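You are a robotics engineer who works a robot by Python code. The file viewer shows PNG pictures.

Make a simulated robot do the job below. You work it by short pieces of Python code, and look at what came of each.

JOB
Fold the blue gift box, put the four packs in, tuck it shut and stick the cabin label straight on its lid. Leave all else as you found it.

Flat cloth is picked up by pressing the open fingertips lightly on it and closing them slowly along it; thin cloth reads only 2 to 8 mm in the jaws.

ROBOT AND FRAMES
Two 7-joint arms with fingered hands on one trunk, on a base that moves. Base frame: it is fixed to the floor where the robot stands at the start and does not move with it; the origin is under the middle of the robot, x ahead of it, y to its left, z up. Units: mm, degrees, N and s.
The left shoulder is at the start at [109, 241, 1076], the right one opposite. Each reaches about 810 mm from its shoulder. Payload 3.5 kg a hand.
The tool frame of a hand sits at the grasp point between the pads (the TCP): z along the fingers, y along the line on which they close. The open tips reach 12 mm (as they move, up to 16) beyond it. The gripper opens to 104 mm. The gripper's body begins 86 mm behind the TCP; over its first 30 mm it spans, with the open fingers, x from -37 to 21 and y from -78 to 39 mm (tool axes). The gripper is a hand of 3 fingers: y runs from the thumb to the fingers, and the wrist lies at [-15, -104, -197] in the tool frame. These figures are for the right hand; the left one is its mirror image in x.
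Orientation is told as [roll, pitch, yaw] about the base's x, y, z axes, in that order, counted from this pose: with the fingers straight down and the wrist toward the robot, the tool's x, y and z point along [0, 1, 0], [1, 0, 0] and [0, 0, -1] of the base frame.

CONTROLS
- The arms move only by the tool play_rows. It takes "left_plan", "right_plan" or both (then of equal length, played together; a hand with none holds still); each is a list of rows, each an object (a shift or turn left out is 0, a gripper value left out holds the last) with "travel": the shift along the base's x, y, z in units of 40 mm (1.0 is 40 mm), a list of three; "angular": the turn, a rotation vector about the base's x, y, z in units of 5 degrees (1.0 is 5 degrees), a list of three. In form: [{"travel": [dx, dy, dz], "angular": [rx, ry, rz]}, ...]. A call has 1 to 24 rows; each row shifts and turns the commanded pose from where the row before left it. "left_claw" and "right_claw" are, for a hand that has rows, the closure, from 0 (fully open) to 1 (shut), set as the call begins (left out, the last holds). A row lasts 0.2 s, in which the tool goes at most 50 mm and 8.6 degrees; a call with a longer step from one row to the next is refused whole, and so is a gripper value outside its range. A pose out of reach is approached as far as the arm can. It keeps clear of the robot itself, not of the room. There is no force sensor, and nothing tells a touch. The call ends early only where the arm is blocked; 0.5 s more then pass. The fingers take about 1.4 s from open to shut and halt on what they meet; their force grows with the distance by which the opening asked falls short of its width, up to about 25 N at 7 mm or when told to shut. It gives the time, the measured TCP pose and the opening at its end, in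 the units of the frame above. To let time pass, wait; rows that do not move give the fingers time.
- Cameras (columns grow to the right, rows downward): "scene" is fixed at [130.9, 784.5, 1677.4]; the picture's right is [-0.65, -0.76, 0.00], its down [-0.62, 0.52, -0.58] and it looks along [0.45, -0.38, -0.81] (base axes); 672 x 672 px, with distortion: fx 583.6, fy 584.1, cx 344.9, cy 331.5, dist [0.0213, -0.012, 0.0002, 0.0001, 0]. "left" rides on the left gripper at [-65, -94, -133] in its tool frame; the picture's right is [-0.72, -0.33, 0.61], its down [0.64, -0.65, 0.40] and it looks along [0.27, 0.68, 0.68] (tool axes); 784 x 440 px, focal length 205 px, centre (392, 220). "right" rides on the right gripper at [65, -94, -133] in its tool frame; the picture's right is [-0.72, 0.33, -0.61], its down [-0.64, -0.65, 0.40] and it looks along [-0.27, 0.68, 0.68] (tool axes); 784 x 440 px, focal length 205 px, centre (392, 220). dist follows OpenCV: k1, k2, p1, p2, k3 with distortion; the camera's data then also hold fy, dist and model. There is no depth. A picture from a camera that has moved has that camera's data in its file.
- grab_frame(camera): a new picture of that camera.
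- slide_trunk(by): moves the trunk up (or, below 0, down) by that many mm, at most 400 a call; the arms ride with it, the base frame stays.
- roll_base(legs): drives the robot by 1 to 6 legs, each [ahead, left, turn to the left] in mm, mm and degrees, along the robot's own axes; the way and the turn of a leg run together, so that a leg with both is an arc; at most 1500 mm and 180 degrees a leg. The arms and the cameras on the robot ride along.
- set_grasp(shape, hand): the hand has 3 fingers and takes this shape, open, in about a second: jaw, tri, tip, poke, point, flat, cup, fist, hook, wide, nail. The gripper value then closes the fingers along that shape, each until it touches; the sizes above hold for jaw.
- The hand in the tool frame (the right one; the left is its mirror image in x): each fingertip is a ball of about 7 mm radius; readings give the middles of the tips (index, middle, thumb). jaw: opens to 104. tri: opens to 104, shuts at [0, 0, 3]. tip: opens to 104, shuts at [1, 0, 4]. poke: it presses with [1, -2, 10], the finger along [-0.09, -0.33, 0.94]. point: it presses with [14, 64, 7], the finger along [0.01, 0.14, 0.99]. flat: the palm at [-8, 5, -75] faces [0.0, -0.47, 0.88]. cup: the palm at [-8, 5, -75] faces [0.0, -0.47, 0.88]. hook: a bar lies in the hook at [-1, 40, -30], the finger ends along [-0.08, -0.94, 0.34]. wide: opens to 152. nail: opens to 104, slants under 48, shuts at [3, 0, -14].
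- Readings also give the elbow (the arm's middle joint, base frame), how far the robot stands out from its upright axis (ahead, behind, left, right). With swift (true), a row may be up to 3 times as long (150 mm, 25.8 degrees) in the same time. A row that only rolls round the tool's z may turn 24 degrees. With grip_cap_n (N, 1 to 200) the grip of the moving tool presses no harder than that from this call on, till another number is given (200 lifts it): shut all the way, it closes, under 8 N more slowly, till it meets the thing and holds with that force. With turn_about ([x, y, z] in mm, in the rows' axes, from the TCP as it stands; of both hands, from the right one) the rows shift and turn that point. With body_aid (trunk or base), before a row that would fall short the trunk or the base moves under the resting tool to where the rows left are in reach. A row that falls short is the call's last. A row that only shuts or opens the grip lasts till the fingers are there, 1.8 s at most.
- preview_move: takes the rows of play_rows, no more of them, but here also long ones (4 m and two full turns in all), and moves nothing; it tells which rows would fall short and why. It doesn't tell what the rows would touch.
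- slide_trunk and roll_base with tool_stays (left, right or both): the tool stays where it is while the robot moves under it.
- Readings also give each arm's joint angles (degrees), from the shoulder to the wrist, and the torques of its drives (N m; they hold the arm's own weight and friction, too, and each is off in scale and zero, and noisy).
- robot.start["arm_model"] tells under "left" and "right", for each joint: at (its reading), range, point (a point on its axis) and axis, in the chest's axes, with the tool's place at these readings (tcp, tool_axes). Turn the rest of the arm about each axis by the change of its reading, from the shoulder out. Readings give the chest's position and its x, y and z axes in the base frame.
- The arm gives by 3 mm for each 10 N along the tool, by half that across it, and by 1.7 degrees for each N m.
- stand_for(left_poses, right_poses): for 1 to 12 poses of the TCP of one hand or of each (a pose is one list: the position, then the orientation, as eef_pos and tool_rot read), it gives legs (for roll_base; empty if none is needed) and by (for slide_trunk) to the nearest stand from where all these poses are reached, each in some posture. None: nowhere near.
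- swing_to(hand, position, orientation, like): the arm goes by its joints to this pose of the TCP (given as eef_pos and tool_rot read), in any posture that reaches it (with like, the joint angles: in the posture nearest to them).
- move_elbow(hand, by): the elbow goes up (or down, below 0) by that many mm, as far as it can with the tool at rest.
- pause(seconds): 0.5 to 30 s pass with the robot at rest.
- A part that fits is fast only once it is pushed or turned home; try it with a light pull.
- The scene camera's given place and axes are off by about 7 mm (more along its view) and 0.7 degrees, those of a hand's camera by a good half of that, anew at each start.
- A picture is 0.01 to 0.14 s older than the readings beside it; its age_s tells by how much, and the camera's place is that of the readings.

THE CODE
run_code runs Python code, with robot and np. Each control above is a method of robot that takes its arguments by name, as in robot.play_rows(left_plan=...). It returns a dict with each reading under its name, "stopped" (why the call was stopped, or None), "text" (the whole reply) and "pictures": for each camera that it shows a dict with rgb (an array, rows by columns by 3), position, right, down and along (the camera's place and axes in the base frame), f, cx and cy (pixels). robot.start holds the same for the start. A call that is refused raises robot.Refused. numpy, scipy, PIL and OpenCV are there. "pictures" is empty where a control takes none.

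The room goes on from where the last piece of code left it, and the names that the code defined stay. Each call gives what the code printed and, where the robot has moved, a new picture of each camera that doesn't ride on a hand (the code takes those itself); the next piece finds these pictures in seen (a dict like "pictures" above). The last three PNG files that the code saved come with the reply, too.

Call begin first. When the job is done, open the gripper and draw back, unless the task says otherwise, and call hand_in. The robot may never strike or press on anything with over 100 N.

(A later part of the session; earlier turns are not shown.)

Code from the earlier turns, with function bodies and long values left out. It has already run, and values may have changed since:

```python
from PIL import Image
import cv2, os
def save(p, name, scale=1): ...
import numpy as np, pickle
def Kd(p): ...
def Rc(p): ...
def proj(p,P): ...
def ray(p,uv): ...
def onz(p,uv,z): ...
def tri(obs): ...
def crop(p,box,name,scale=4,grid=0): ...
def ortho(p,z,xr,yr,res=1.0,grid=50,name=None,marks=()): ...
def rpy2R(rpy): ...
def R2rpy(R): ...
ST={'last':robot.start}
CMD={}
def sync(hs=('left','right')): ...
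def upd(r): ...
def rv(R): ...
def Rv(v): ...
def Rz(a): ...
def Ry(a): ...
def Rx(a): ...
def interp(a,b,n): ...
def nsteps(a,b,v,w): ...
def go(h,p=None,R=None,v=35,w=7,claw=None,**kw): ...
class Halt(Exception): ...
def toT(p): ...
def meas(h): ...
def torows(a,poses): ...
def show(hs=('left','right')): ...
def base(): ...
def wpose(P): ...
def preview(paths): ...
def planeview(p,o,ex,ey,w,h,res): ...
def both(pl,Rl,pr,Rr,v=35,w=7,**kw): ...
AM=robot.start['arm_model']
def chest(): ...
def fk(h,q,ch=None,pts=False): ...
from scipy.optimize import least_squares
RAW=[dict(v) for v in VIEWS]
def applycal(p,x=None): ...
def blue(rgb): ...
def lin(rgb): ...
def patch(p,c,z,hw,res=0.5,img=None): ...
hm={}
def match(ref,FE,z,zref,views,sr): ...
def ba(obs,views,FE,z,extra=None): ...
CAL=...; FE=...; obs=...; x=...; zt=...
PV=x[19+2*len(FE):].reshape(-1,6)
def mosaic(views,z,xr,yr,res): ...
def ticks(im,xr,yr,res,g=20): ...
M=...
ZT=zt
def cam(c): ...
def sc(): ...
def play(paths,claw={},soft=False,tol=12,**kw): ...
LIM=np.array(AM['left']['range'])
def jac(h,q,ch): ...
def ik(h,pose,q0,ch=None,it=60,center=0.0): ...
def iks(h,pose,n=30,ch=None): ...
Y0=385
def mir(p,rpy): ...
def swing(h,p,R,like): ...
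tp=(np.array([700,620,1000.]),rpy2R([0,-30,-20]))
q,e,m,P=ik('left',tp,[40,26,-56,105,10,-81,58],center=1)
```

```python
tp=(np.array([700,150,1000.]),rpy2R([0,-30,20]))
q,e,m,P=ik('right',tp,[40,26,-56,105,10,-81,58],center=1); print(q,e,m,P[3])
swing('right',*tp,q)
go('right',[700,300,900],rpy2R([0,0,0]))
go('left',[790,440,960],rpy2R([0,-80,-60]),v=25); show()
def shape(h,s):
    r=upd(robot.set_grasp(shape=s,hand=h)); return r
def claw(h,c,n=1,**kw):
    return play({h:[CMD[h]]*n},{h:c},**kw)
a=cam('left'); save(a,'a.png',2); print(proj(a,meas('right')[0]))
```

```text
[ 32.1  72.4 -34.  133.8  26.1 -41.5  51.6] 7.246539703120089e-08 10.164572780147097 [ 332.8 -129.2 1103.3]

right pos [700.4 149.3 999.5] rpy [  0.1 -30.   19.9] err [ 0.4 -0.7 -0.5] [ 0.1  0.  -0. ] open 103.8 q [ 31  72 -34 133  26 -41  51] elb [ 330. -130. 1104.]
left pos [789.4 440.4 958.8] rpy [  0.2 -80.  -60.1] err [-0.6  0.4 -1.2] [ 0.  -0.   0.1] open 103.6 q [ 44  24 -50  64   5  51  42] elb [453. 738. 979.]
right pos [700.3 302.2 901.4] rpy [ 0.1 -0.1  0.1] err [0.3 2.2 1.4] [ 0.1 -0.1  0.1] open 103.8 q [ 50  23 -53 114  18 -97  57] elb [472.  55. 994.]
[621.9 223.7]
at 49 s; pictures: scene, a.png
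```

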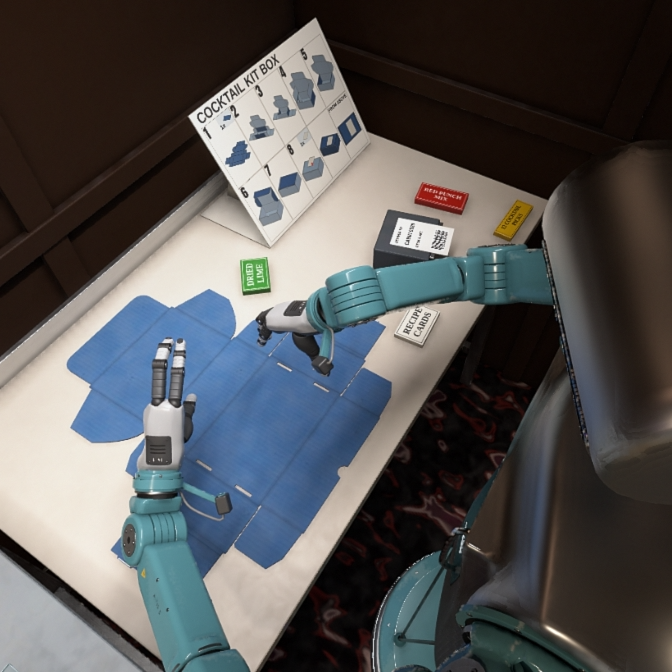

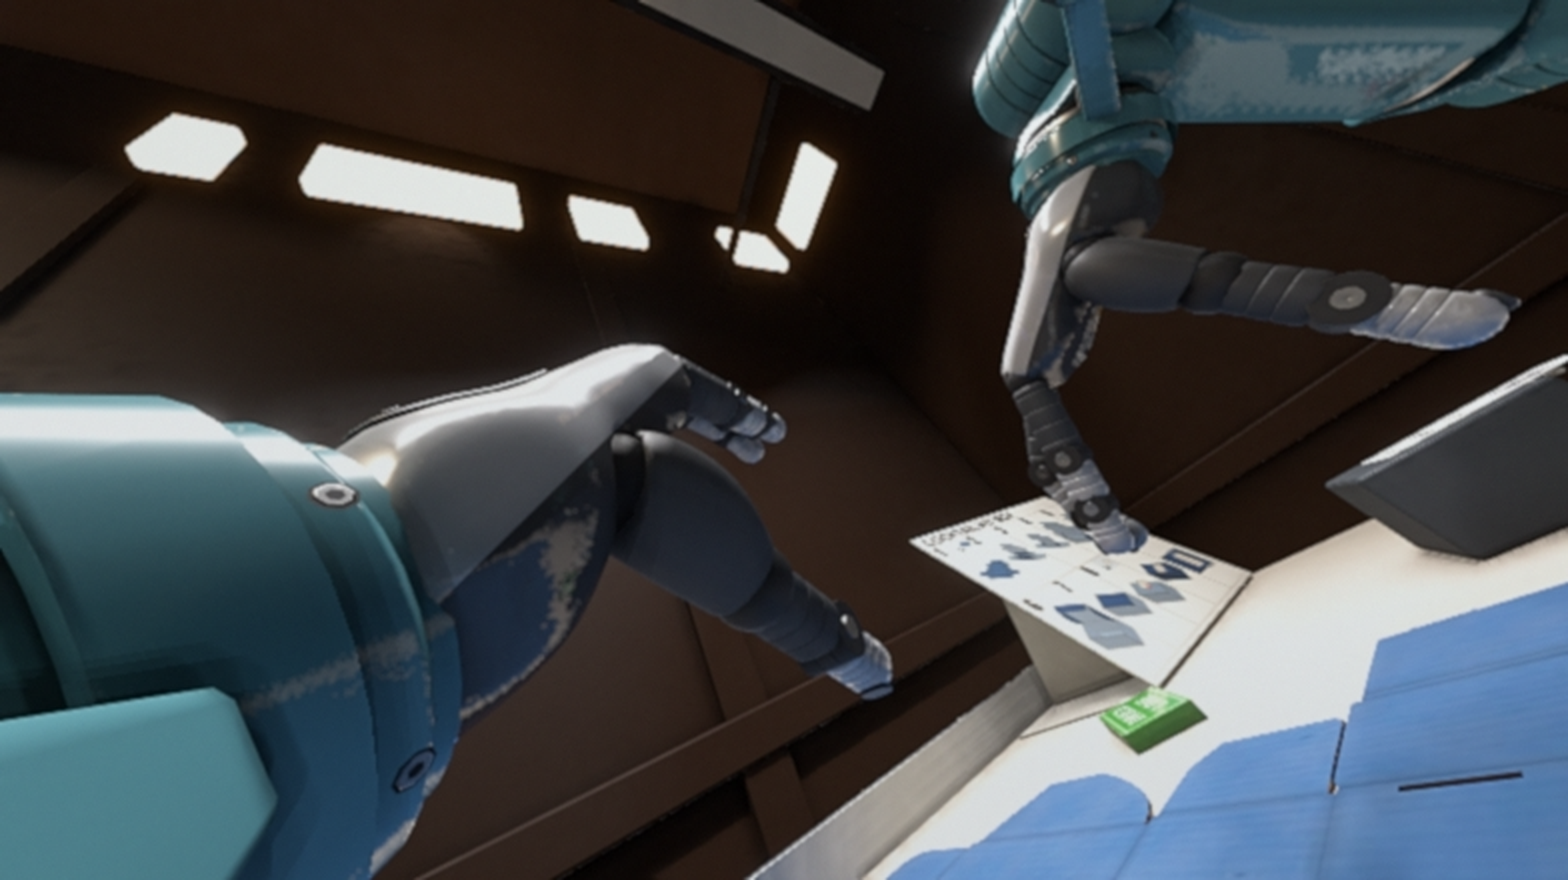

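```python
def sideview(p,h,x=0,res=.4,yr=(-90,120),zr=(-130,40),txt=''):
    t,R=meas(h)
    im=planeview(p,t+R@[x,yr[1],zr[0]],-R[:,1],R[:,2],yr[1]-yr[0],zr[1]-zr[0],res)
    im=(255*(im/255.)**.6).astype(np.uint8)
    for y in range(-80,yr[1],20):
        c_=int((yr[1]-y)/res); cv2.line(im,(c_,im.shape[0]-8),(c_,im.shape[0]),(255,255,0),1); cv2.putText(im,str(y),(c_-10,im.shape[0]-12),0,.35,(255,255,0),1)
    for z in range(-120,zr[1],20):
        r_=int((z-zr[0])/res); cv2.line(im,(0,r_),(8,r_),(255,255,0),1); cv2.putText(im,str(z),(10,r_+4),0,.35,(255,255,0),1)
    for f in ST['last'][h+'_fingertips']: cv2.circle(im,(int((yr[1]-f[1])/res),int((f[2]-zr[0])/res)),2,(255,0,0),-1)
    cv2.putText(im,txt,(60,20),0,.6,(0,255,0),1)
    return im
go('left',[805,440,960],v=25)
ims=[]; SH={}
for s_,cs in [('jaw',[0,.5,1]),('nail',[0,.4,.6,.8,1]),('poke',[0]),('point',[0]),('flat',[0]),('wide',[0]),('hook',[0]),('fist',[0]),('cup',[0]),('tip',[.7,1]),('tri',[1])]:
    shape('right',s_)
    for c_ in cs:
        if c_>0: claw('right',c_); upd(robot.pause(seconds=.5))
        r=ST['last']; print(s_,c_,r['right_opening'],r['right_fingertips'],meas('right')[0])
        im=sideview(cam('left'),'right',txt=f'{s_} {c_}'); ims.append(im); SH[(s_,c_)]=im
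shape('right','jaw')
Image.fromarray(np.vstack([np.hstack(ims[i:i+3]) for i in (0,3,6)])).save('a.png')
Image.fromarray(np.vstack([np.hstack(ims[i:i+3]) for i in (9,12,15)])).save('b.png')
```

```text
jaw 0 103.8 [[6.0, 57.6, 2.7], [-10.8, 59.8, 4.2], [-0.1, -58.7, 2.3]] [700.5 301.8 901.1]
jaw 0.5 50.4 [[5.8, 33.8, 4.2], [-11.0, 32.9, 3.9], [0.0, -33.7, 2.1]] [700.5 301.8 901.1]
jaw 1 0.0 [[6.3, 1.5, 4.1], [-9.4, 1.5, 3.5], [-1.3, -1.4, 0.3]] [700.5 301.9 901.1]
nail 0 94.2 [[2.6, 56.2, 3.5], [-9.1, -5.2, -47.1], [0.3, -53.0, 3.3]] [700.5 301.8 901.1]
nail 0.4 63.0 [[-0.2, 37.6, -3.3], [-8.2, -4.0, -46.0], [-0.5, -38.8, -3.7]] [700.5 301.8 901.1]
nail 0.6 40.6 [[1.0, 27.3, -12.9], [-8.2, -4.0, -46.0], [1.0, -29.1, -14.9]] [700.5 301.8 901.1]
nail 0.8 20.4 [[1.6, 16.5, -13.1], [-9.1, -4.1, -47.2], [1.0, -19.2, -14.8]] [700.5 301.8 901.1]
nail 1 0.0 [[4.2, 3.0, -13.7], [-9.0, -3.6, -51.0], [1.4, -7.1, -15.0]] [700.5 301.8 901.1]
poke 0 0.0 [[1.4, 7.5, 5.1], [-9.4, -3.2, -42.0], [11.4, 2.0, -38.4]] [700.4 302.  901.1]
point 0 0.0 [[13.8, 63.8, 1.4], [-8.1, -8.3, -52.2], [18.6, 33.9, -26.5]] [700.4 302.  901.1]
flat 0 0.0 [[11.0, 91.1, -19.3], [-10.4, 101.0, -13.8], [42.1, 55.5, -45.6]] [700.5 301.8 901.1]
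wide 0 127.2 [[7.2, 82.5, -14.8], [-11.4, 86.3, -13.6], [14.3, -72.1, -7.0]] [700.4 302.  901.1]
hook 0 40.1 [[7.9, 35.5, -15.7], [-11.2, 40.3, -8.8], [48.3, 49.2, -41.8]] [700.5 301.8 901.1]
fist 0 0.0 [[4.7, -5.9, -52.6], [-10.5, -7.1, -55.3], [21.5, 21.9, -19.9]] [700.4 302.  901.1]
cup 0 46.8 [[17.6, 92.2, -21.3], [-8.0, 105.0, -17.8], [54.5, 37.8, -33.4]] [700.5 301.8 901.1]
tip 0.7 32.7 [[0.4, 22.6, 3.9], [-8.9, -3.8, -47.7], [-0.3, -23.2, 2.3]] [700.5 301.9 901.1]
tip 1 0.1 [[2.2, 4.5, 2.9], [-8.3, -3.0, -53.5], [-2.9, -3.7, 2.0]] [700.5 301.8 901.1]
tri 1 0.0 [[9.3, 1.3, 3.7], [-11.3, 0.5, 2.0], [0.5, 1.4, -0.3]] [700.5 301.9 901.1]
at 87 s; pictures: scene, a.png, b.png
```

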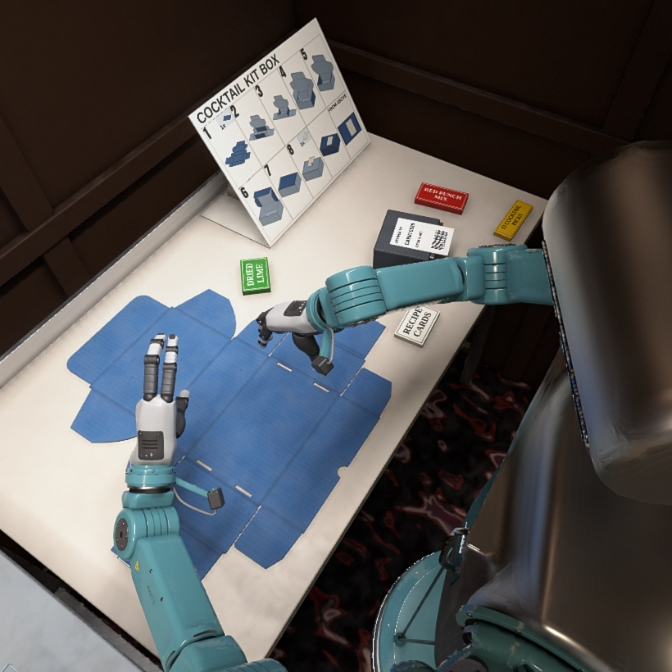

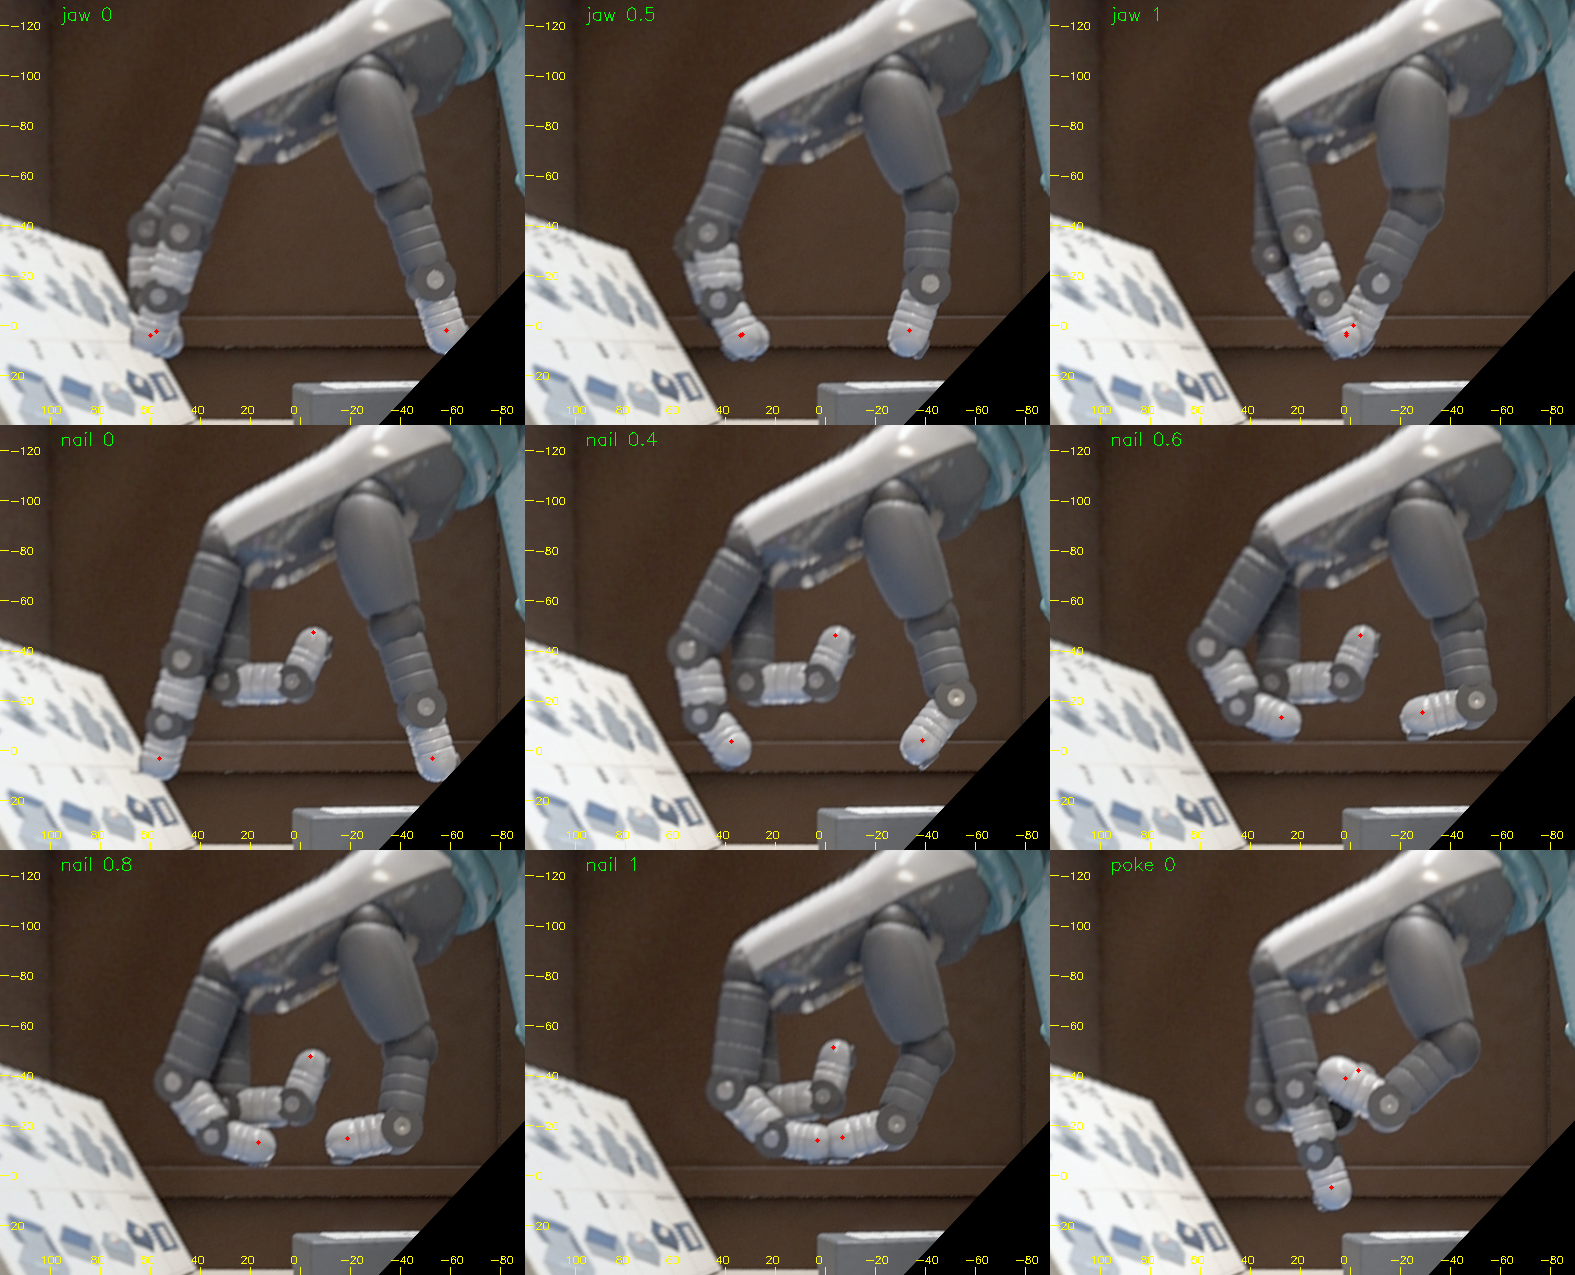

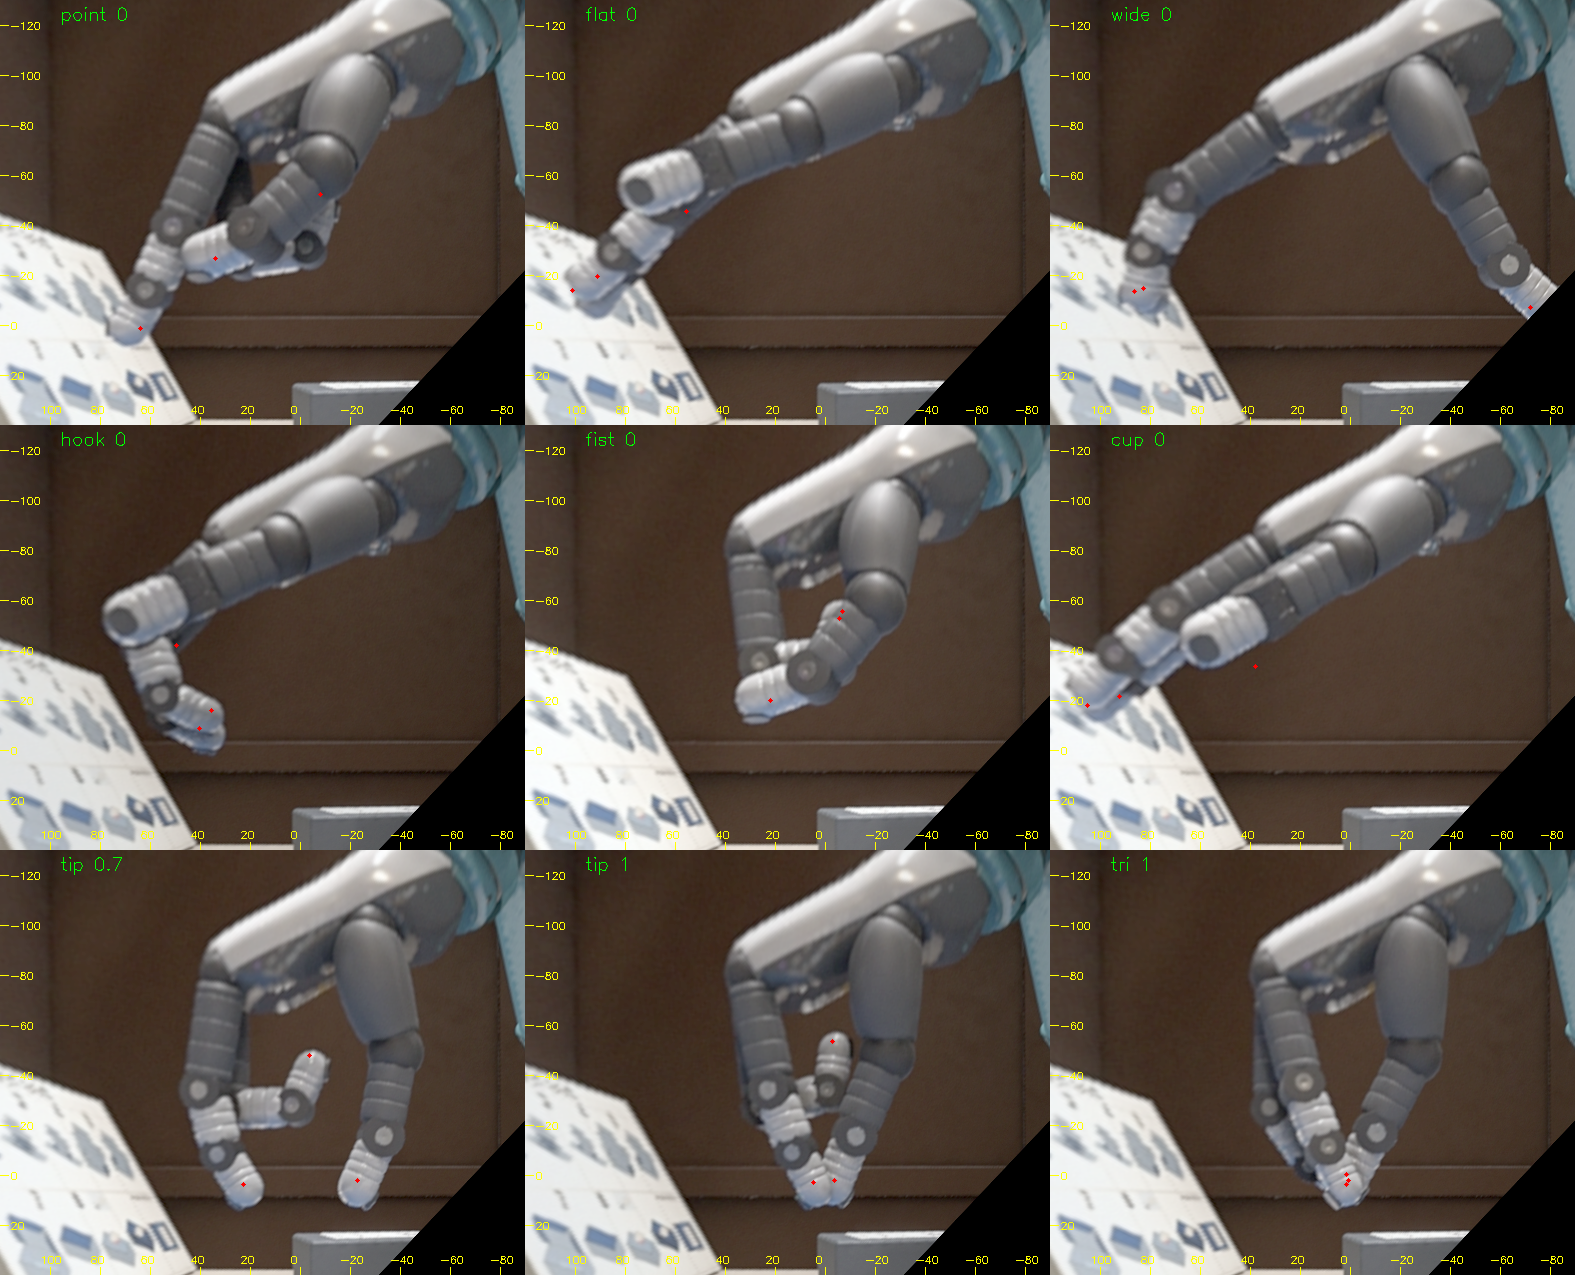

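```python
A_,B_,E_,H_=77.1,118.2,115.3,82.5; LL,LW=149.8,107.0
BOX=dict(x=711.7,y=383.8,z=ZT-1,yaw=-0.85,pitch=0,roll=0,F=0,Bk=0,Ld=0,Tk=0,FL=0,FR=0,BL=0,BR=0,DL=0,DR=0,SL=0,SR=0,R1L=0,R2L=0,R1R=0,R2R=0)
def T4(R=np.eye(3),t=(0,0,0)):
    M=np.eye(4); M[:3,:3]=R; M[:3,3]=t; return M
def rz(a): a=np.radians(a); c,s=np.cos(a),np.sin(a); return np.array([[c,-s,0],[s,c,0],[0,0,1.]])
def ry(a): a=np.radians(a); c,s=np.cos(a),np.sin(a); return np.array([[c,0,s],[0,1,0],[-s,0,c]])
def rx(a): a=np.radians(a); c,s=np.cos(a),np.sin(a); return np.array([[1,0,0],[0,c,-s],[0,s,c]])
def hinge(M,at,dirn,ang): return M@T4(rz(dirn)@ry(-ang),(at[0],at[1],0))   # panel: x outward from crease, z = inner face normal
def frames(b):
    F={}; M=F['base']=T4(rz(b['yaw'])@ry(b['pitch'])@rx(b['roll']),(b['x'],b['y'],b['z']))
    F['F']=hinge(M,(-A_,0),180,b['F']); F['Bk']=hinge(M,(A_,0),0,b['Bk'])
    F['Ld']=hinge(F['Bk'],(H_,0),0,b['Ld']); F['Tk']=hinge(F['Ld'],(LL,0),0,b['Tk'])
    for s,n in ((1,'L'),(-1,'R')):
        F['F'+n]=hinge(F['F'],(0,-s*E_),-s*90,b['F'+n]); F['B'+n]=hinge(F['Bk'],(0,s*E_),s*90,b['B'+n])
        F['D'+n]=hinge(F['Ld'],(0,s*LW),s*90,b['D'+n])
        F['S'+n]=hinge(M,(0,s*B_),s*90,b['S'+n]); F['R1'+n]=hinge(F['S'+n],(83.5,0),0,b['R1'+n]); F['R2'+n]=hinge(F['R1'+n],(6.5,0),0,b['R2'+n])
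    return F
def sym(p): return p+[(x,-y) for x,y in p[::-1]]
ear=[(0,2),(67.5,2),(71.5,6),(71.5,63),(47,76.5),(0,80)]
dust=[(0,3),(10,4),(24,10),(38,20),(52,35),(64,52),(73.5,66),(73.5,117),(0,142)]
POLY={'base':sym([(-A_,B_),(A_,B_)]),'F':sym([(0,E_),(H_,E_),(H_,10.5),(H_-7,7.5),(H_-10.5,0.1)]),'Bk':sym([(0,E_),(H_,E_)]),'Ld':sym([(0,LW),(LL,LW)]),
 'Tk':sym([(0,102),(56,102),(66,99.5),(73.5,92),(76.5,82)])}
for n,sg in (('L',1),('R',-1)):
    POLY['F'+n]=[(x,sg*y) for x,y in ear]; POLY['B'+n]=[(x,-sg*y) for x,y in ear]; POLY['D'+n]=[(x,-sg*y) for x,y in dust]
    POLY['S'+n]=sym([(0,77.5),(83.5,77.5)]); POLY['R1'+n]=sym([(0,73.5),(6.5,73.5)]); POLY['R2'+n]=sym([(0,73.5),(81,70.8)])
def polys(b):
    F=frames(b); return {k:(np.c_[np.array(v,float),np.zeros(len(v)),np.ones(len(v))]@F[k].T)[:,:3] for k,v in POLY.items()}
def dens(P,step=8):
    out=[]
    for a,c in zip(P,np.roll(P,-1,0)):
        n=max(1,int(np.linalg.norm(c-a)/step)); out+= [a+(c-a)*k/n for k in range(n)]
    return np.array(out)
def overlay(p,b=None,scale=2,box=None,name=None,only=None,pts=(),gamma=1):
    b=BOX if b is None else b
    im=p['rgb']; x0=y0=0
    if box: x0,y0,x1,y1=box; im=im[y0:y1,x0:x1]
    im=cv2.resize(im,None,fx=scale,fy=scale,interpolation=cv2.INTER_CUBIC)
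    if gamma!=1: im=(255*(im/255.)**gamma).astype(np.uint8)
    if b:
      for k,P in polys(b).items():
        if only and k not in only: continue
        uv=(proj(p,dens(P,4))-[x0,y0]+.5)*scale-.5
        for u in uv:
            if abs(u).max()<5000: cv2.circle(im,(int(round(u[0])),int(round(u[1]))),1 if scale>2.5 else 0,(255,255,0) if k[0] in 'bSR' else (255,60,60),-1)
    for P in pts:
        u=(proj(p,P)-[x0,y0]+.5)*scale-.5; cv2.circle(im,(int(u[0]),int(u[1])),4,(0,255,0),1)
    if name: Image.fromarray(im).save(name)
    return im
def bp(x,y,z=0,b=None,k='base'): return (frames(BOX if b is None else b)[k]@[x,y,z,1])[:3]
overlay(applycal(RAW[13]),scale=2,name='a.png')
go('right',[640,200,900],rpy2R([0,-10,20]))
shape('left','poke')
go('left',[720,440,900],rpy2R([0,-10,-50])); 
def tipw(h,i=0):
    t,R=meas(h); return t+R@np.array(ST['last'][h+'_fingertips'][i])
POKE={'left':np.array([-1.4,7.5,5.1]),'right':np.array([1.4,7.5,5.1])}
def at(off,p,R): return (np.array(p,float)-R@off,R)
Rl=rpy2R([0,-10,-50])
go('left',*at(POKE['left'],[730,430,ZT+7+12],Rl),v=20); upd(robot.pause(seconds=.5)); show(['left'])
for dz in (6,4,2,0,-1,-2,-3,-4):
    go('left',*at(POKE['left'],[730,430,ZT+7+dz],Rl)); upd(robot.pause(seconds=.5))
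    print(dz,tipw('left'),meas('left')[0]-CMD['left'][0],ST['last']['left_fingertips'][0],ST['last']['left_joint torques'])
```

```text
left pos [725.5 438.1 800.2] rpy [ -0.  -10.1 -50.2] err [-0.2  0.9 -1. ] [-0.1 -0.1 -0.2] open 0.1 q [  89   28 -122   91   22  -16   70] elb [ 540.  752. 1143.]
6 [723.6 436.4 791.4] [-0.5  1.3  0.3] [-2.6, -0.1, 4.1] [12.45, -0.25, 6.45, 1.72, -0.13, 0.34, 0.1]
4 [723.5 436.6 788.5] [-0.6  1.5 -0.6] [-2.6, -0.1, 4.1] [12.04, -0.35, 6.5, 1.72, -0.12, 0.27, 0.06]
2 [724.3 436.6 789.7] [0.2 1.5 2.5] [-2.6, -0.1, 4.1] [10.21, -0.61, 5.14, 2.15, -0.03, 0.25, 0.06]
0 [724.  436.4 790.3] [0.2 1.1 4.5] [-2.7, -0.4, 3.4] [9.66, -0.07, 3.95, 1.45, -0.01, -0.03, -0.01]
-1 [721.6 438.3 792.6] [ 1.2 -0.5  4.7] [-3.1, -4.6, -0.5] [8.55, -0.71, 2.53, 1.94, 0.29, 0.07, -0.03]
-2 [717.6 441.8 791.1] [0.5 0.1 4.7] [-3.8, -8.9, -0.8] [9.02, 0.81, 2.56, 1.84, 0.06, -0.29, -0.04]
-3 [717.8 441.4 791.4] [ 0.8 -0.2  5.5] [-4.0, -8.8, -1.3] [8.0, 0.46, 2.13, 1.33, 0.04, -0.37, -0.1]
-4 [718.5 441.6 791. ] [0.6 0.1 6.4] [-3.3, -8.2, -0.9] [7.82, 0.52, 2.16, 1.16, 0.03, -0.55, -0.14]
at 107 s; pictures: scene, a.png
```

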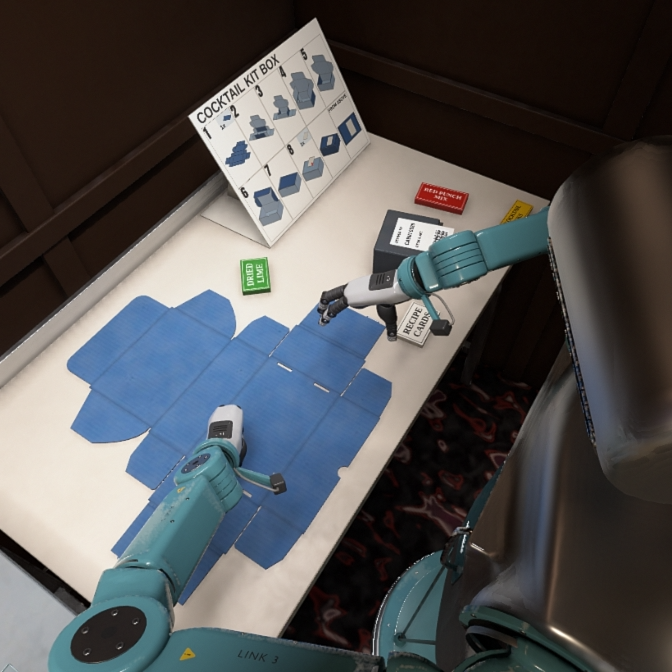

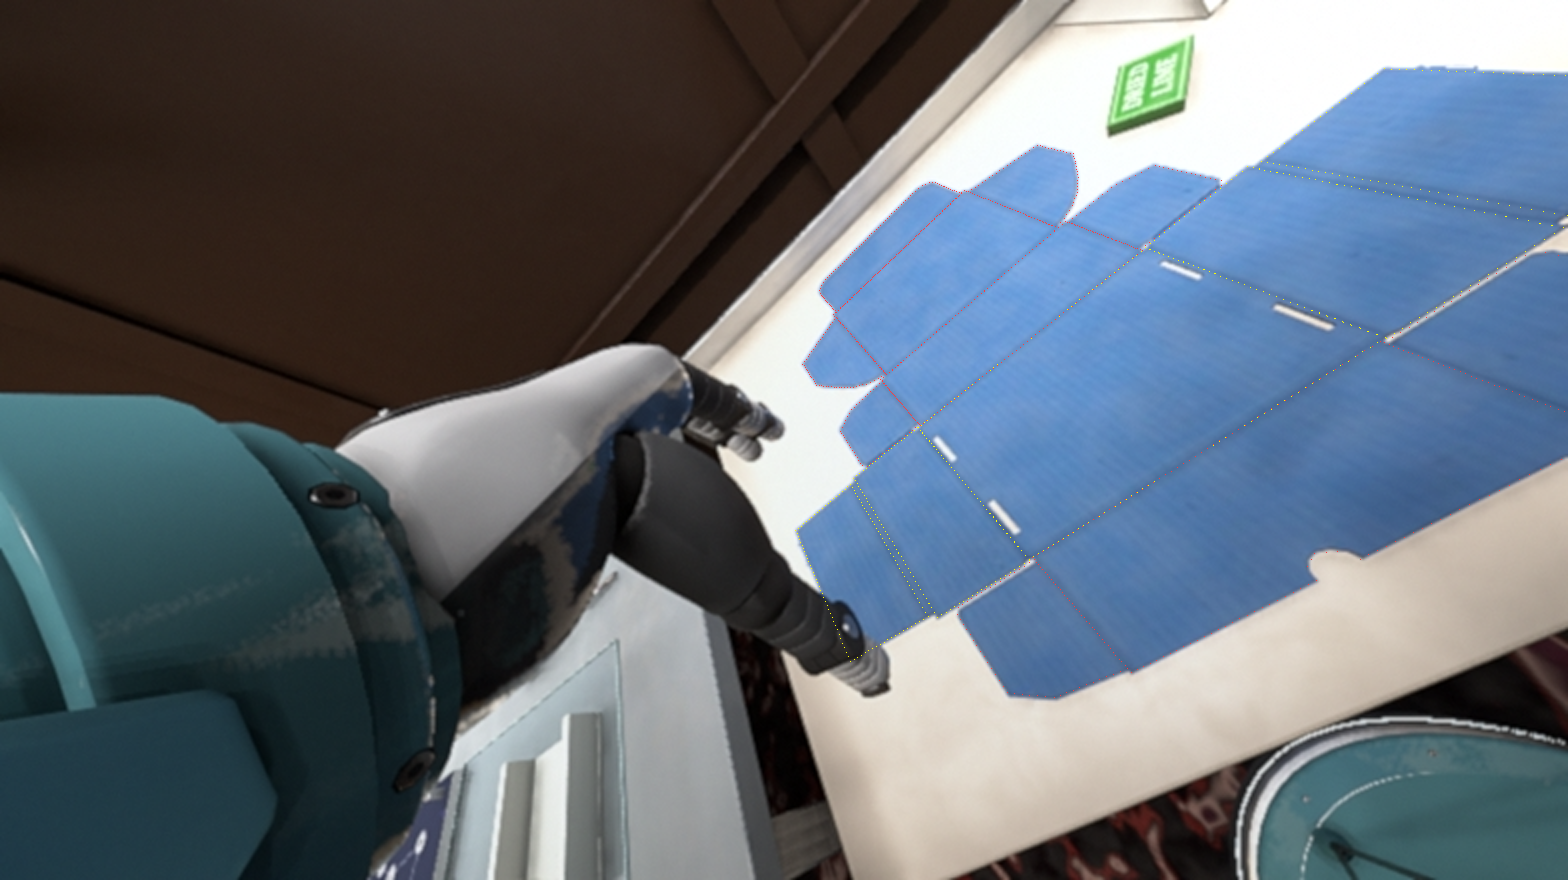

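```python
go('left',CMD['left'][0]+[0,0,40],v=15); print(ST['last']['left_fingertips'])
def ba2(obs,views,FE,z,zs):
    nv=len(views); I=np.array([o[0] for o in obs]); J=np.array([o[1] for o in obs]); UV=np.array([o[2] for o in obs])
    def f(x):
        cal={'scene':x[0:6],'left':x[6:12],'right':x[12:18]}; zz=x[18]; P=np.c_[x[19:19+2*len(FE)].reshape(-1,2),np.full(len(FE),zz)]
        pv=x[19+2*len(FE):].reshape(nv,6); res=[]
        for i,v in enumerate(views):
            s=I==i
            if s.any(): res.append(((proj(applycal(v,cal[v['cam']]+pv[i]),P[J[s]])-UV[s])/0.3).ravel())
        res.append(x[0:6]/[6,6,9,.5,.5,.5]); res.append(x[6:12]/[3,3,4,.35,.35,.35]); res.append(x[12:18]/[3,3,4,.35,.35,.35])
        res.append((pv/np.array([[.01]*6 if v['cam']=='scene' else [.5,.5,.5,.15,.15,.15] for v in views])).ravel())
        res.append((x[19:19+2*len(FE)]-FE.ravel())/100); res.append([(zz-z)/zs])
        return np.concatenate(res)
    return least_squares(f,np.r_[CAL['scene'],CAL['left'],CAL['right'],z,FE.ravel(),np.zeros(nv*6)],max_nfev=25)
s2=ba2(obs,RAW,FE,781.3,.5); x=s2.x
with np.printoptions(precision=2): print(x[:19].round(2), (x[19:19+2*len(FE)].reshape(-1,2)-FE).mean(0), np.sqrt(np.mean(s2.fun[:2*len(obs)]**2))*.3)
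dxy=(x[19:19+2*len(FE)].reshape(-1,2)-FE).mean(0)
CAL={'scene':x[0:6],'left':x[6:12],'right':x[12:18]}; ZT=x[18]; FE=x[19:19+2*len(FE)].reshape(-1,2)
BOX['x']+=dxy[0]; BOX['y']+=dxy[1]; BOX['z']=ZT-1
a=cam('right'); b=cam('left')
overlay(a,scale=2,name='a.png',pts=[tipw('left',i) for i in range(3)]+[tipw('right',i) for i in range(3)])
overlay(b,scale=2,name='b.png',pts=[tipw('left',i) for i in range(3)]+[tipw('right',i) for i in range(3)])
```

```text
[[-2.3, 0.1, 3.1], [8.6, -4.6, -47.2], [-6.6, -2.9, -41.4]]
[ 10.6  -11.03  -0.7    0.22  -0.26  -0.63  -3.83  -2.09  -1.39   0.4   -0.15  -0.06   2.01  -0.94  -5.94   0.2   -0.18  -0.06 781.05] [0.12 0.  ] 0.16248843252796855
at 113 s; pictures: scene, a.png, b.png
```

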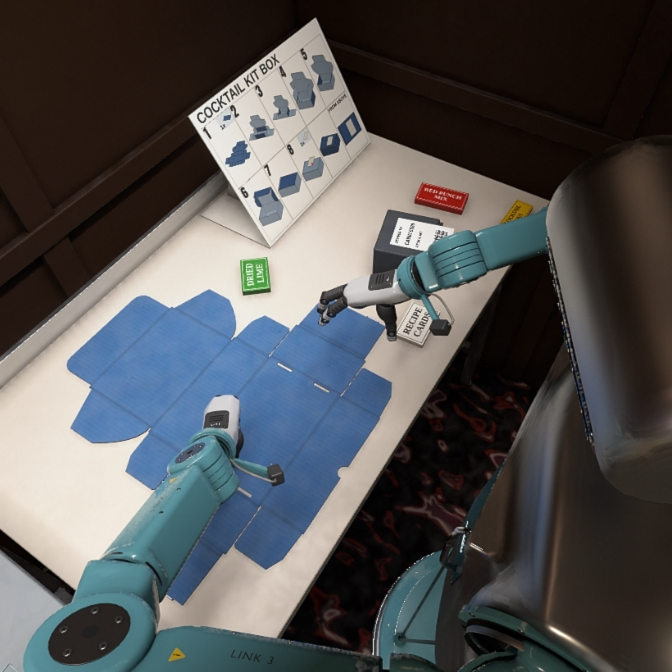

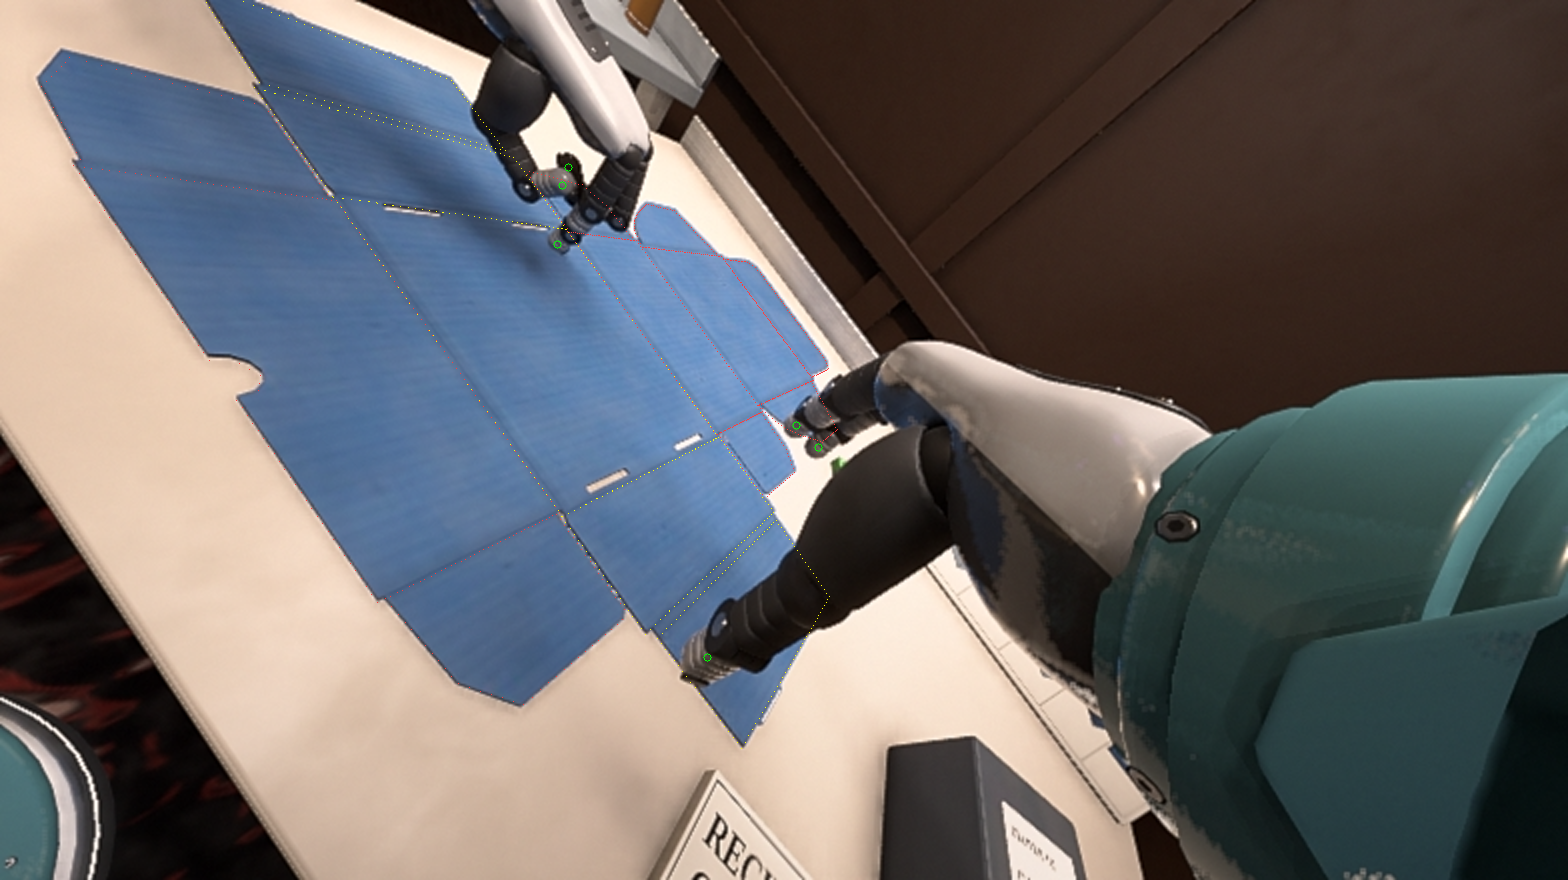

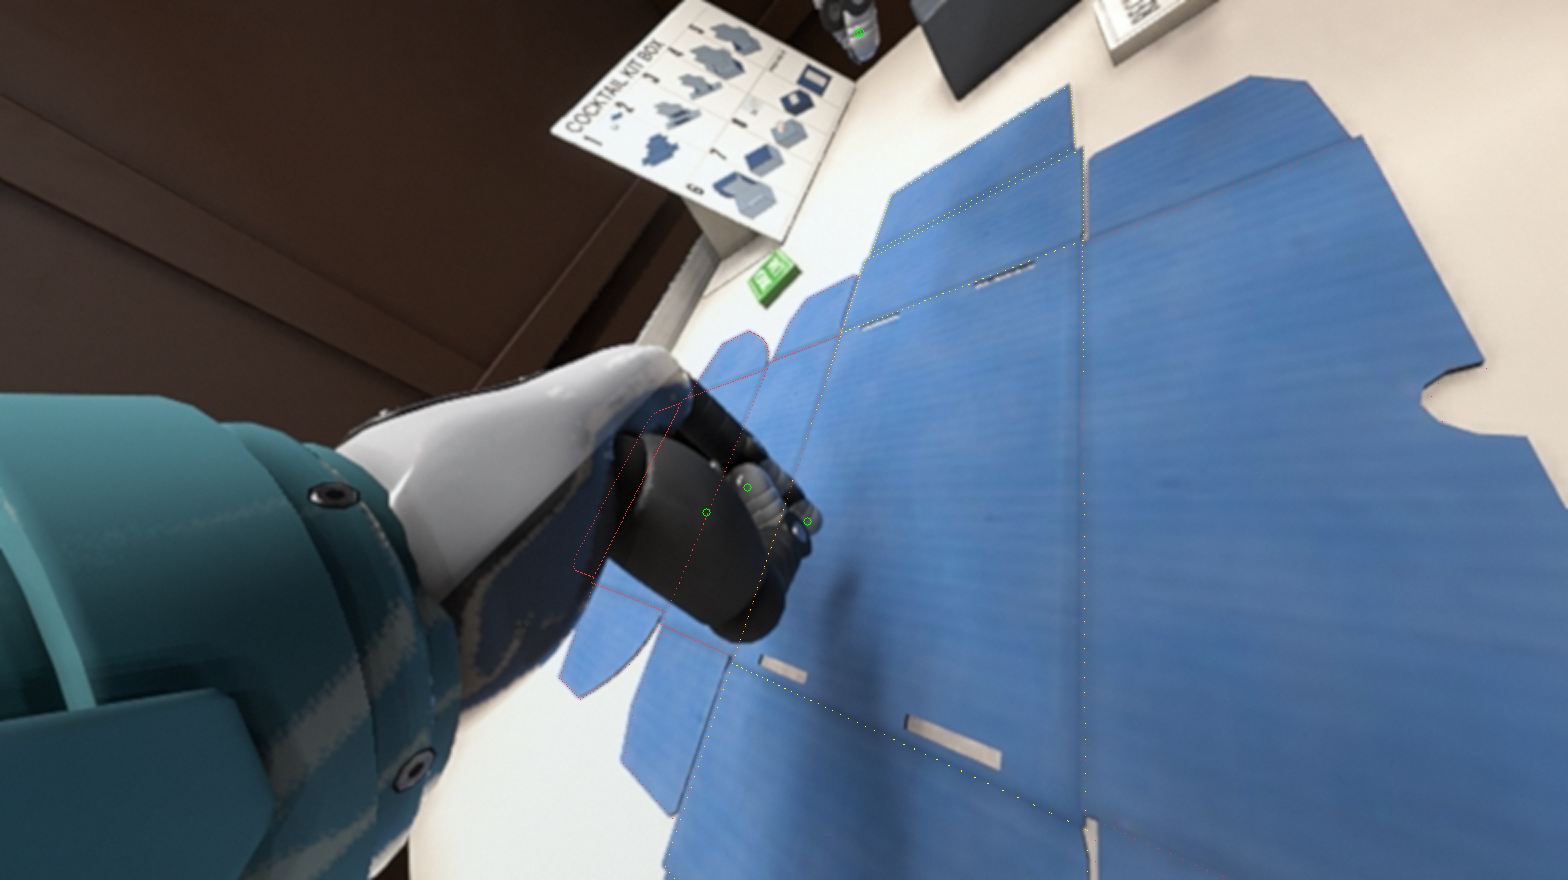

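```python
# finger chains (x,y,z) right hand: pip,dip,tip for index, middle, thumb
FCH={('jaw',0):[[(8,48,-37),(7,57,-11),(6,57.6,2.7)],[(-13,61,-38),(-12,63,-8),(-11,59.8,4.2)],[(4,-42,-51),(2,-54,-18),(0,-58.7,2.3)]],
('jaw',.5):[[(8,46,-37),(7,43,-10),(6,33.8,4.2)],[(-13,52,-33),(-12,44,-7),(-11,33,3.9)],[(4,-42,-50),(2,-40,-16),(0,-33.7,2.1)]],
('jaw',1):[[(8,21,-36),(7,13,-10),(6,4,4)],[(-13,33,-28),(-12,16,-3),(-10,4,3.5)],[(4,-28,-47),(2,-13,-16),(-1,-4,1)]],
('tip',0):[[(7,47,-36),(4,55,-11),(2.6,56,3.5)],[(-12,30,-27),(-10,3,-27),(-9,-5,-47)],[(4,-40,-51),(2,-50,-17),(0,-53,3.3)]],
('tip',.7):[[(7,41,-34),(3,33,-8),(.4,22.6,3.9)],[(-12,30,-27),(-10,3,-27),(-9,-4,-47)],[(4,-40,-50),(2,-33,-16),(0,-23,2.3)]],
('tip',1):[[(7,23,-35),(4,13,-9),(2,4.5,3)],[(-12,26,-28),(-10,0,-34),(-8,-3,-53)],[(4,-24,-48),(0,-12,-16),(-3,-4,2)]],
('nail',0):[[(7,47,-36),(4,55,-11),(2.6,56,3.5)],[(-12,30,-27),(-10,3,-27),(-9,-5,-47)],[(4,-40,-51),(2,-50,-17),(0,-53,3.3)]],
('nail',.4):[[(7,56,-40),(3,51,-13),(0,37.6,-3.3)],[(-12,30,-27),(-10,3,-27),(-9,-4,-47)],[(4,-42,-53),(2,-52,-21),(0,-38.8,-3.7)]],
('nail',.6):[[(7,58,-41),(3,44,-17),(1,27.3,-13)],[(-12,30,-27),(-10,3,-27),(-9,-4,-47)],[(4,-45,-53),(2,-51,-20),(1,-29,-15)]],
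('nail',1):[[(7,41,-34),(5,22,-15),(4,3,-14)],[(-12,30,-27),(-10,3,-30),(-9,-4,-51)],[(4,-38,-50),(2,-29,-20),(1,-7,-15)]],
('poke',0):[[(7,22,-35),(3,12,-9),(2,3,4.5)],[(-12,33,-27),(-10,5,-25),(-9,-3,-44)],[(10,-38,-52),(11,-16,-28),(9,0,-40)]],
('point',0):[[(12,48,-38),(13,59,-14),(13.8,63.8,1.4)],[(-12,26,-28),(-10,-2,-31),(-8,-8,-52)],[(18,-10,-60),(18,15,-36),(18.6,34,-26.5)]],
('flat',0):[[(11,62,-53),(11,80,-32),(11,91,-19)],[(-12,68,-52),(-11,90,-26),(-10,101,-14)],[(28,5,-78),(36,36,-58),(42,55.5,-45.6)]],
('wide',0):[[(9,70,-54),(8,82,-29),(7,82.5,-15)],[(-13,74,-54),(-12,85,-27),(-11,86,-14)],[(12,-43,-57),(13,-60,-24),(14,-72,-7)]],
('hook',0):[[(9,56,-45),(8,52,-22),(8,35.5,-15.7)],[(-13,62,-42),(-12,54,-14),(-11,40,-9)],[(30,0,-78),(40,30,-56),(48,49,-42)]],
('fist',0):[[(8,26,-36),(6,0,-34),(4.7,-6,-52.6)],[(-12,26,-28),(-11,-2,-34),(-10.5,-7,-55)],[(20,-20,-58),(21,4,-30),(21.5,22,-20)]]}
def chain(s,c):
    ks=sorted(k[1] for k in FCH if k[0]==s); V=np.array([FCH[(s,k)] for k in ks],float)
    if len(ks)==1: return V[0]
    i=min(max(np.searchsorted(ks,c)-1,0),len(ks)-2); t=(c-ks[i])/(ks[i+1]-ks[i]); return V[i]*(1-t)+V[i+1]*t
def spheres(h,s,c=0):
    S=[];N=[]
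    def add(n,p,r): S.append(list(p)+[r]); N.append(n)
    for x in (-15,9):
        for y,z in [(24,-79),(5,-85),(-15,-96),(-33,-108)]: add('palm',(x,y,z),15)
    add('palm',(-6,-44,-108),25); add('wrist',(-15,-62,-140),37); add('wrist',(-15,-80,-165),38); add('wrist',(-15,-104,-197),50); add('cam',(68,-101,-140),26); add('cam',(35,-95,-160),15)
    ch=chain(s,c)
    for n,b,C,rs in zip(('index','middle','thumb'),[(10,32,-78),(-14,32,-78),(8,-25,-92)],ch,[(9.5,9,8,7),(9.5,9,8,7),(14,11,9.5,8.5)]):
        P=[np.array(b,float)]+list(C)
        for i in range(3):
            for t in np.linspace(0,1,5-i,endpoint=False): add(n+str(i),P[i]*(1-t)+P[i+1]*t,rs[i]*(1-t)+rs[i+1]*t)
        add(n+'tip',P[3],rs[3])
    S=np.array(S)
    if h=='left': S[:,0]*=-1
    return S,N
def hw(h,pose,s,c=0):
    S,N=spheres(h,s,c); return np.c_[S[:,:3]@pose[1].T+pose[0],S[:,3]],N
def off(h,s,c,i):
    p=chain(s,c)[i][2].copy()
    if h=='left': p[0]*=-1
    return p
from matplotlib.path import Path as MP
def pdist(S,b,k,F=None):
    M=(frames(b) if F is None else F)[k]; Q=(S[:,:3]-M[:3,3])@M[:3,:3]; P=np.array(POLY[k],float); P2=np.roll(P,-1,0); d=P2-P
    t=np.clip(((Q[:,None,:2]-P)*d).sum(-1)/((d*d).sum(-1)+1e-9),0,1); e=np.linalg.norm(Q[:,None,:2]-(P+t[...,None]*d),axis=-1).min(1)
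    e[MP(P).contains_points(Q[:,:2])]=0
    return np.hypot(e,Q[:,2])-S[:,3]-1
XE=503.5; ZTAB=779.3
def clear(h,pose,s,c=0,b=None,other=None,thr=6):
    b=BOX if b is None else b; S,N=hw(h,pose,s,c); F=frames(b); out={}
    for k in POLY:
        d=pdist(S,b,k,F); i=d.argmin()
        if d[i]<thr: out[k]=(N[i],round(d[i],1))
    d=np.hypot(np.maximum(S[:,2]-ZTAB,0),np.maximum(XE-S[:,0],0))-S[:,3]; i=d.argmin()
    if d[i]<thr: out['table']=(N[i],round(d[i],1))
    if other is not None:
        S2,N2=other; D=np.linalg.norm(S[:,None,:3]-S2[None,:,:3],axis=-1)-S[:,None,3]-S2[None,:,3]; i,j=np.unravel_index(D.argmin(),D.shape)
        if D[i,j]<20: out['hand']=(N[i],N2[j],round(D[i,j],1))
    return {k:tuple(float(x) if not isinstance(x,str) else x for x in v) for k,v in out.items()}
def reach(h,pose,q0=None):
    q,e,m,P=ik(h,pose,ST['last'][h+'_joint angles'] if q0 is None else q0,center=1); return q.round(),round(e,1),round(m)
shape('left','jaw')
Rl=Rz(BOX['yaw'])@rpy2R([0,0,-75])
p0=bp(10,50,0); p0[2]=ZT+11
print(reach('left',(p0,Rl)),reach('left',(p0-[78,0,0],Rl)))
go('left',p0+[0,0,25],Rl,claw=.4); upd(robot.pause(seconds=.5)); show(['left']); print(ST['last']['left_fingertips'],ST['last']['left_joint torques'])
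for dz in (3,0,-2):
    go('left',p0+[0,0,dz],v=12); upd(robot.pause(seconds=.5)); print(dz,meas('left')[0]-CMD['left'][0],[tipw('left',i) for i in range(3)],ST['last']['left_joint torques'])
```

```text
Traceback (most recent call last):
  File "code19", line 44, in <module>
    from matplotlib.path import Path as MP
ModuleNotFoundError: No module named 'matplotlib'
at 113 s; pictures: none, as the robot has not moved
```

```python
def inside(P,Q):
    P2=np.roll(P,-1,0); x=Q[:,None,0]; y=Q[:,None,1]
    c=((P[:,1]>y)!=(P2[:,1]>y))&(x<(P2[:,0]-P[:,0])*(y-P[:,1])/(P2[:,1]-P[:,1]+1e-12)+P[:,0])
    return c.sum(1)%2==1
def pdist(S,b,k,F=None):
    M=(frames(b) if F is None else F)[k]; Q=(S[:,:3]-M[:3,3])@M[:3,:3]; P=np.array(POLY[k],float); P2=np.roll(P,-1,0); d=P2-P
    t=np.clip(((Q[:,None,:2]-P)*d).sum(-1)/((d*d).sum(-1)+1e-9),0,1); e=np.linalg.norm(Q[:,None,:2]-(P+t[...,None]*d),axis=-1).min(1)
    e[inside(P,Q[:,:2])]=0
    return np.hypot(e,Q[:,2])-S[:,3]-1
XE=503.5; ZTAB=779.3
def clear(h,pose,s,c=0,b=None,other=None,thr=6):
    b=BOX if b is None else b; S,N=hw(h,pose,s,c); F=frames(b); out={}
    for k in POLY:
        d=pdist(S,b,k,F); i=d.argmin()
        if d[i]<thr: out[k]=(N[i],round(d[i],1))
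    d=np.hypot(np.maximum(S[:,2]-ZTAB,0),np.maximum(XE-S[:,0],0))-S[:,3]; i=d.argmin()
    if d[i]<thr: out['table']=(N[i],round(d[i],1))
    if other is not None:
        S2,N2=other; D=np.linalg.norm(S[:,None,:3]-S2[None,:,:3],axis=-1)-S[:,None,3]-S2[None,:,3]; i,j=np.unravel_index(D.argmin(),D.shape)
        if D[i,j]<20: out['hand']=(N[i],N2[j],round(D[i,j],1))
    return ' '.join(k+':'+'/'.join(str(x) for x in v) for k,v in out.items())
def reach(h,pose,q0=None):
    q,e,m,P=ik(h,pose,ST['last'][h+'_joint angles'] if q0 is None else q0,center=1); return f'q{q.round().astype(int)} e{e:.0f} m{m:.0f}'
def rest(t=.5): return upd(robot.pause(seconds=t))
shape('left','jaw')
Rl=Rz(BOX['yaw'])@rpy2R([0,0,-75])
p0=bp(10,50,0); p0[2]=ZT+11
print(reach('left',(p0,Rl)),reach('left',(p0-[78,0,0],Rl)))
go('left',p0+[0,0,25],Rl,claw=.4); rest(); show(['left']); print(ST['last']['left_fingertips'],ST['last']['left_joint torques'])
for dz in (3,0,-2):
    go('left',p0+[0,0,dz],v=12); rest(); print(dz,meas('left')[0]-CMD['left'][0],[tipw('left',i) for i in range(3)],ST['last']['left_joint torques'])
```

```text
q[  89   20 -119   73  -59   25  135] e0 m28 q[ 104   15 -145   96   41    0   53] e0 m2
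left pos [722.  434.3 816.8] rpy [  0.   -0.1 -76. ] err [-0.5  0.7 -0.2] [-0.1 -0.  -0.1] open 61.7 q [ 105   10 -146   77    6   17   92] elb [ 570.  669. 1218.]
[[-6.2, 37.9, 4.2], [10.8, 37.6, 4.5], [0.6, -39.1, 2.9]] [13.86, 0.03, 5.05, -0.57, 0.23, -0.02, 0.02]
3 [-0.3  0.3 -0.6] [array([725.5, 395.6, 790.3]), array([741.9, 400. , 790. ]), array([713.4, 472. , 791.4])] [13.56, 0.13, 4.42, -0.54, 0.16, 0.02, 0.09]
0 [0.1 1.2 2.4] [array([725.8, 396.6, 790.3]), array([742.9, 400.1, 790.6]), array([713.7, 472.9, 791.4])] [10.71, 0.18, 3.26, 0.1, -0.03, -0.16, -0.01]
-2 [0.5 0.6 4.3] [array([726.3, 396. , 790.3]), array([743.3, 399.6, 790.6]), array([714.1, 472.3, 791.2])] [9.43, -0.42, 2.31, 0.36, -0.15, -0.34, -0.04]
at 121 s; pictures: scene
```

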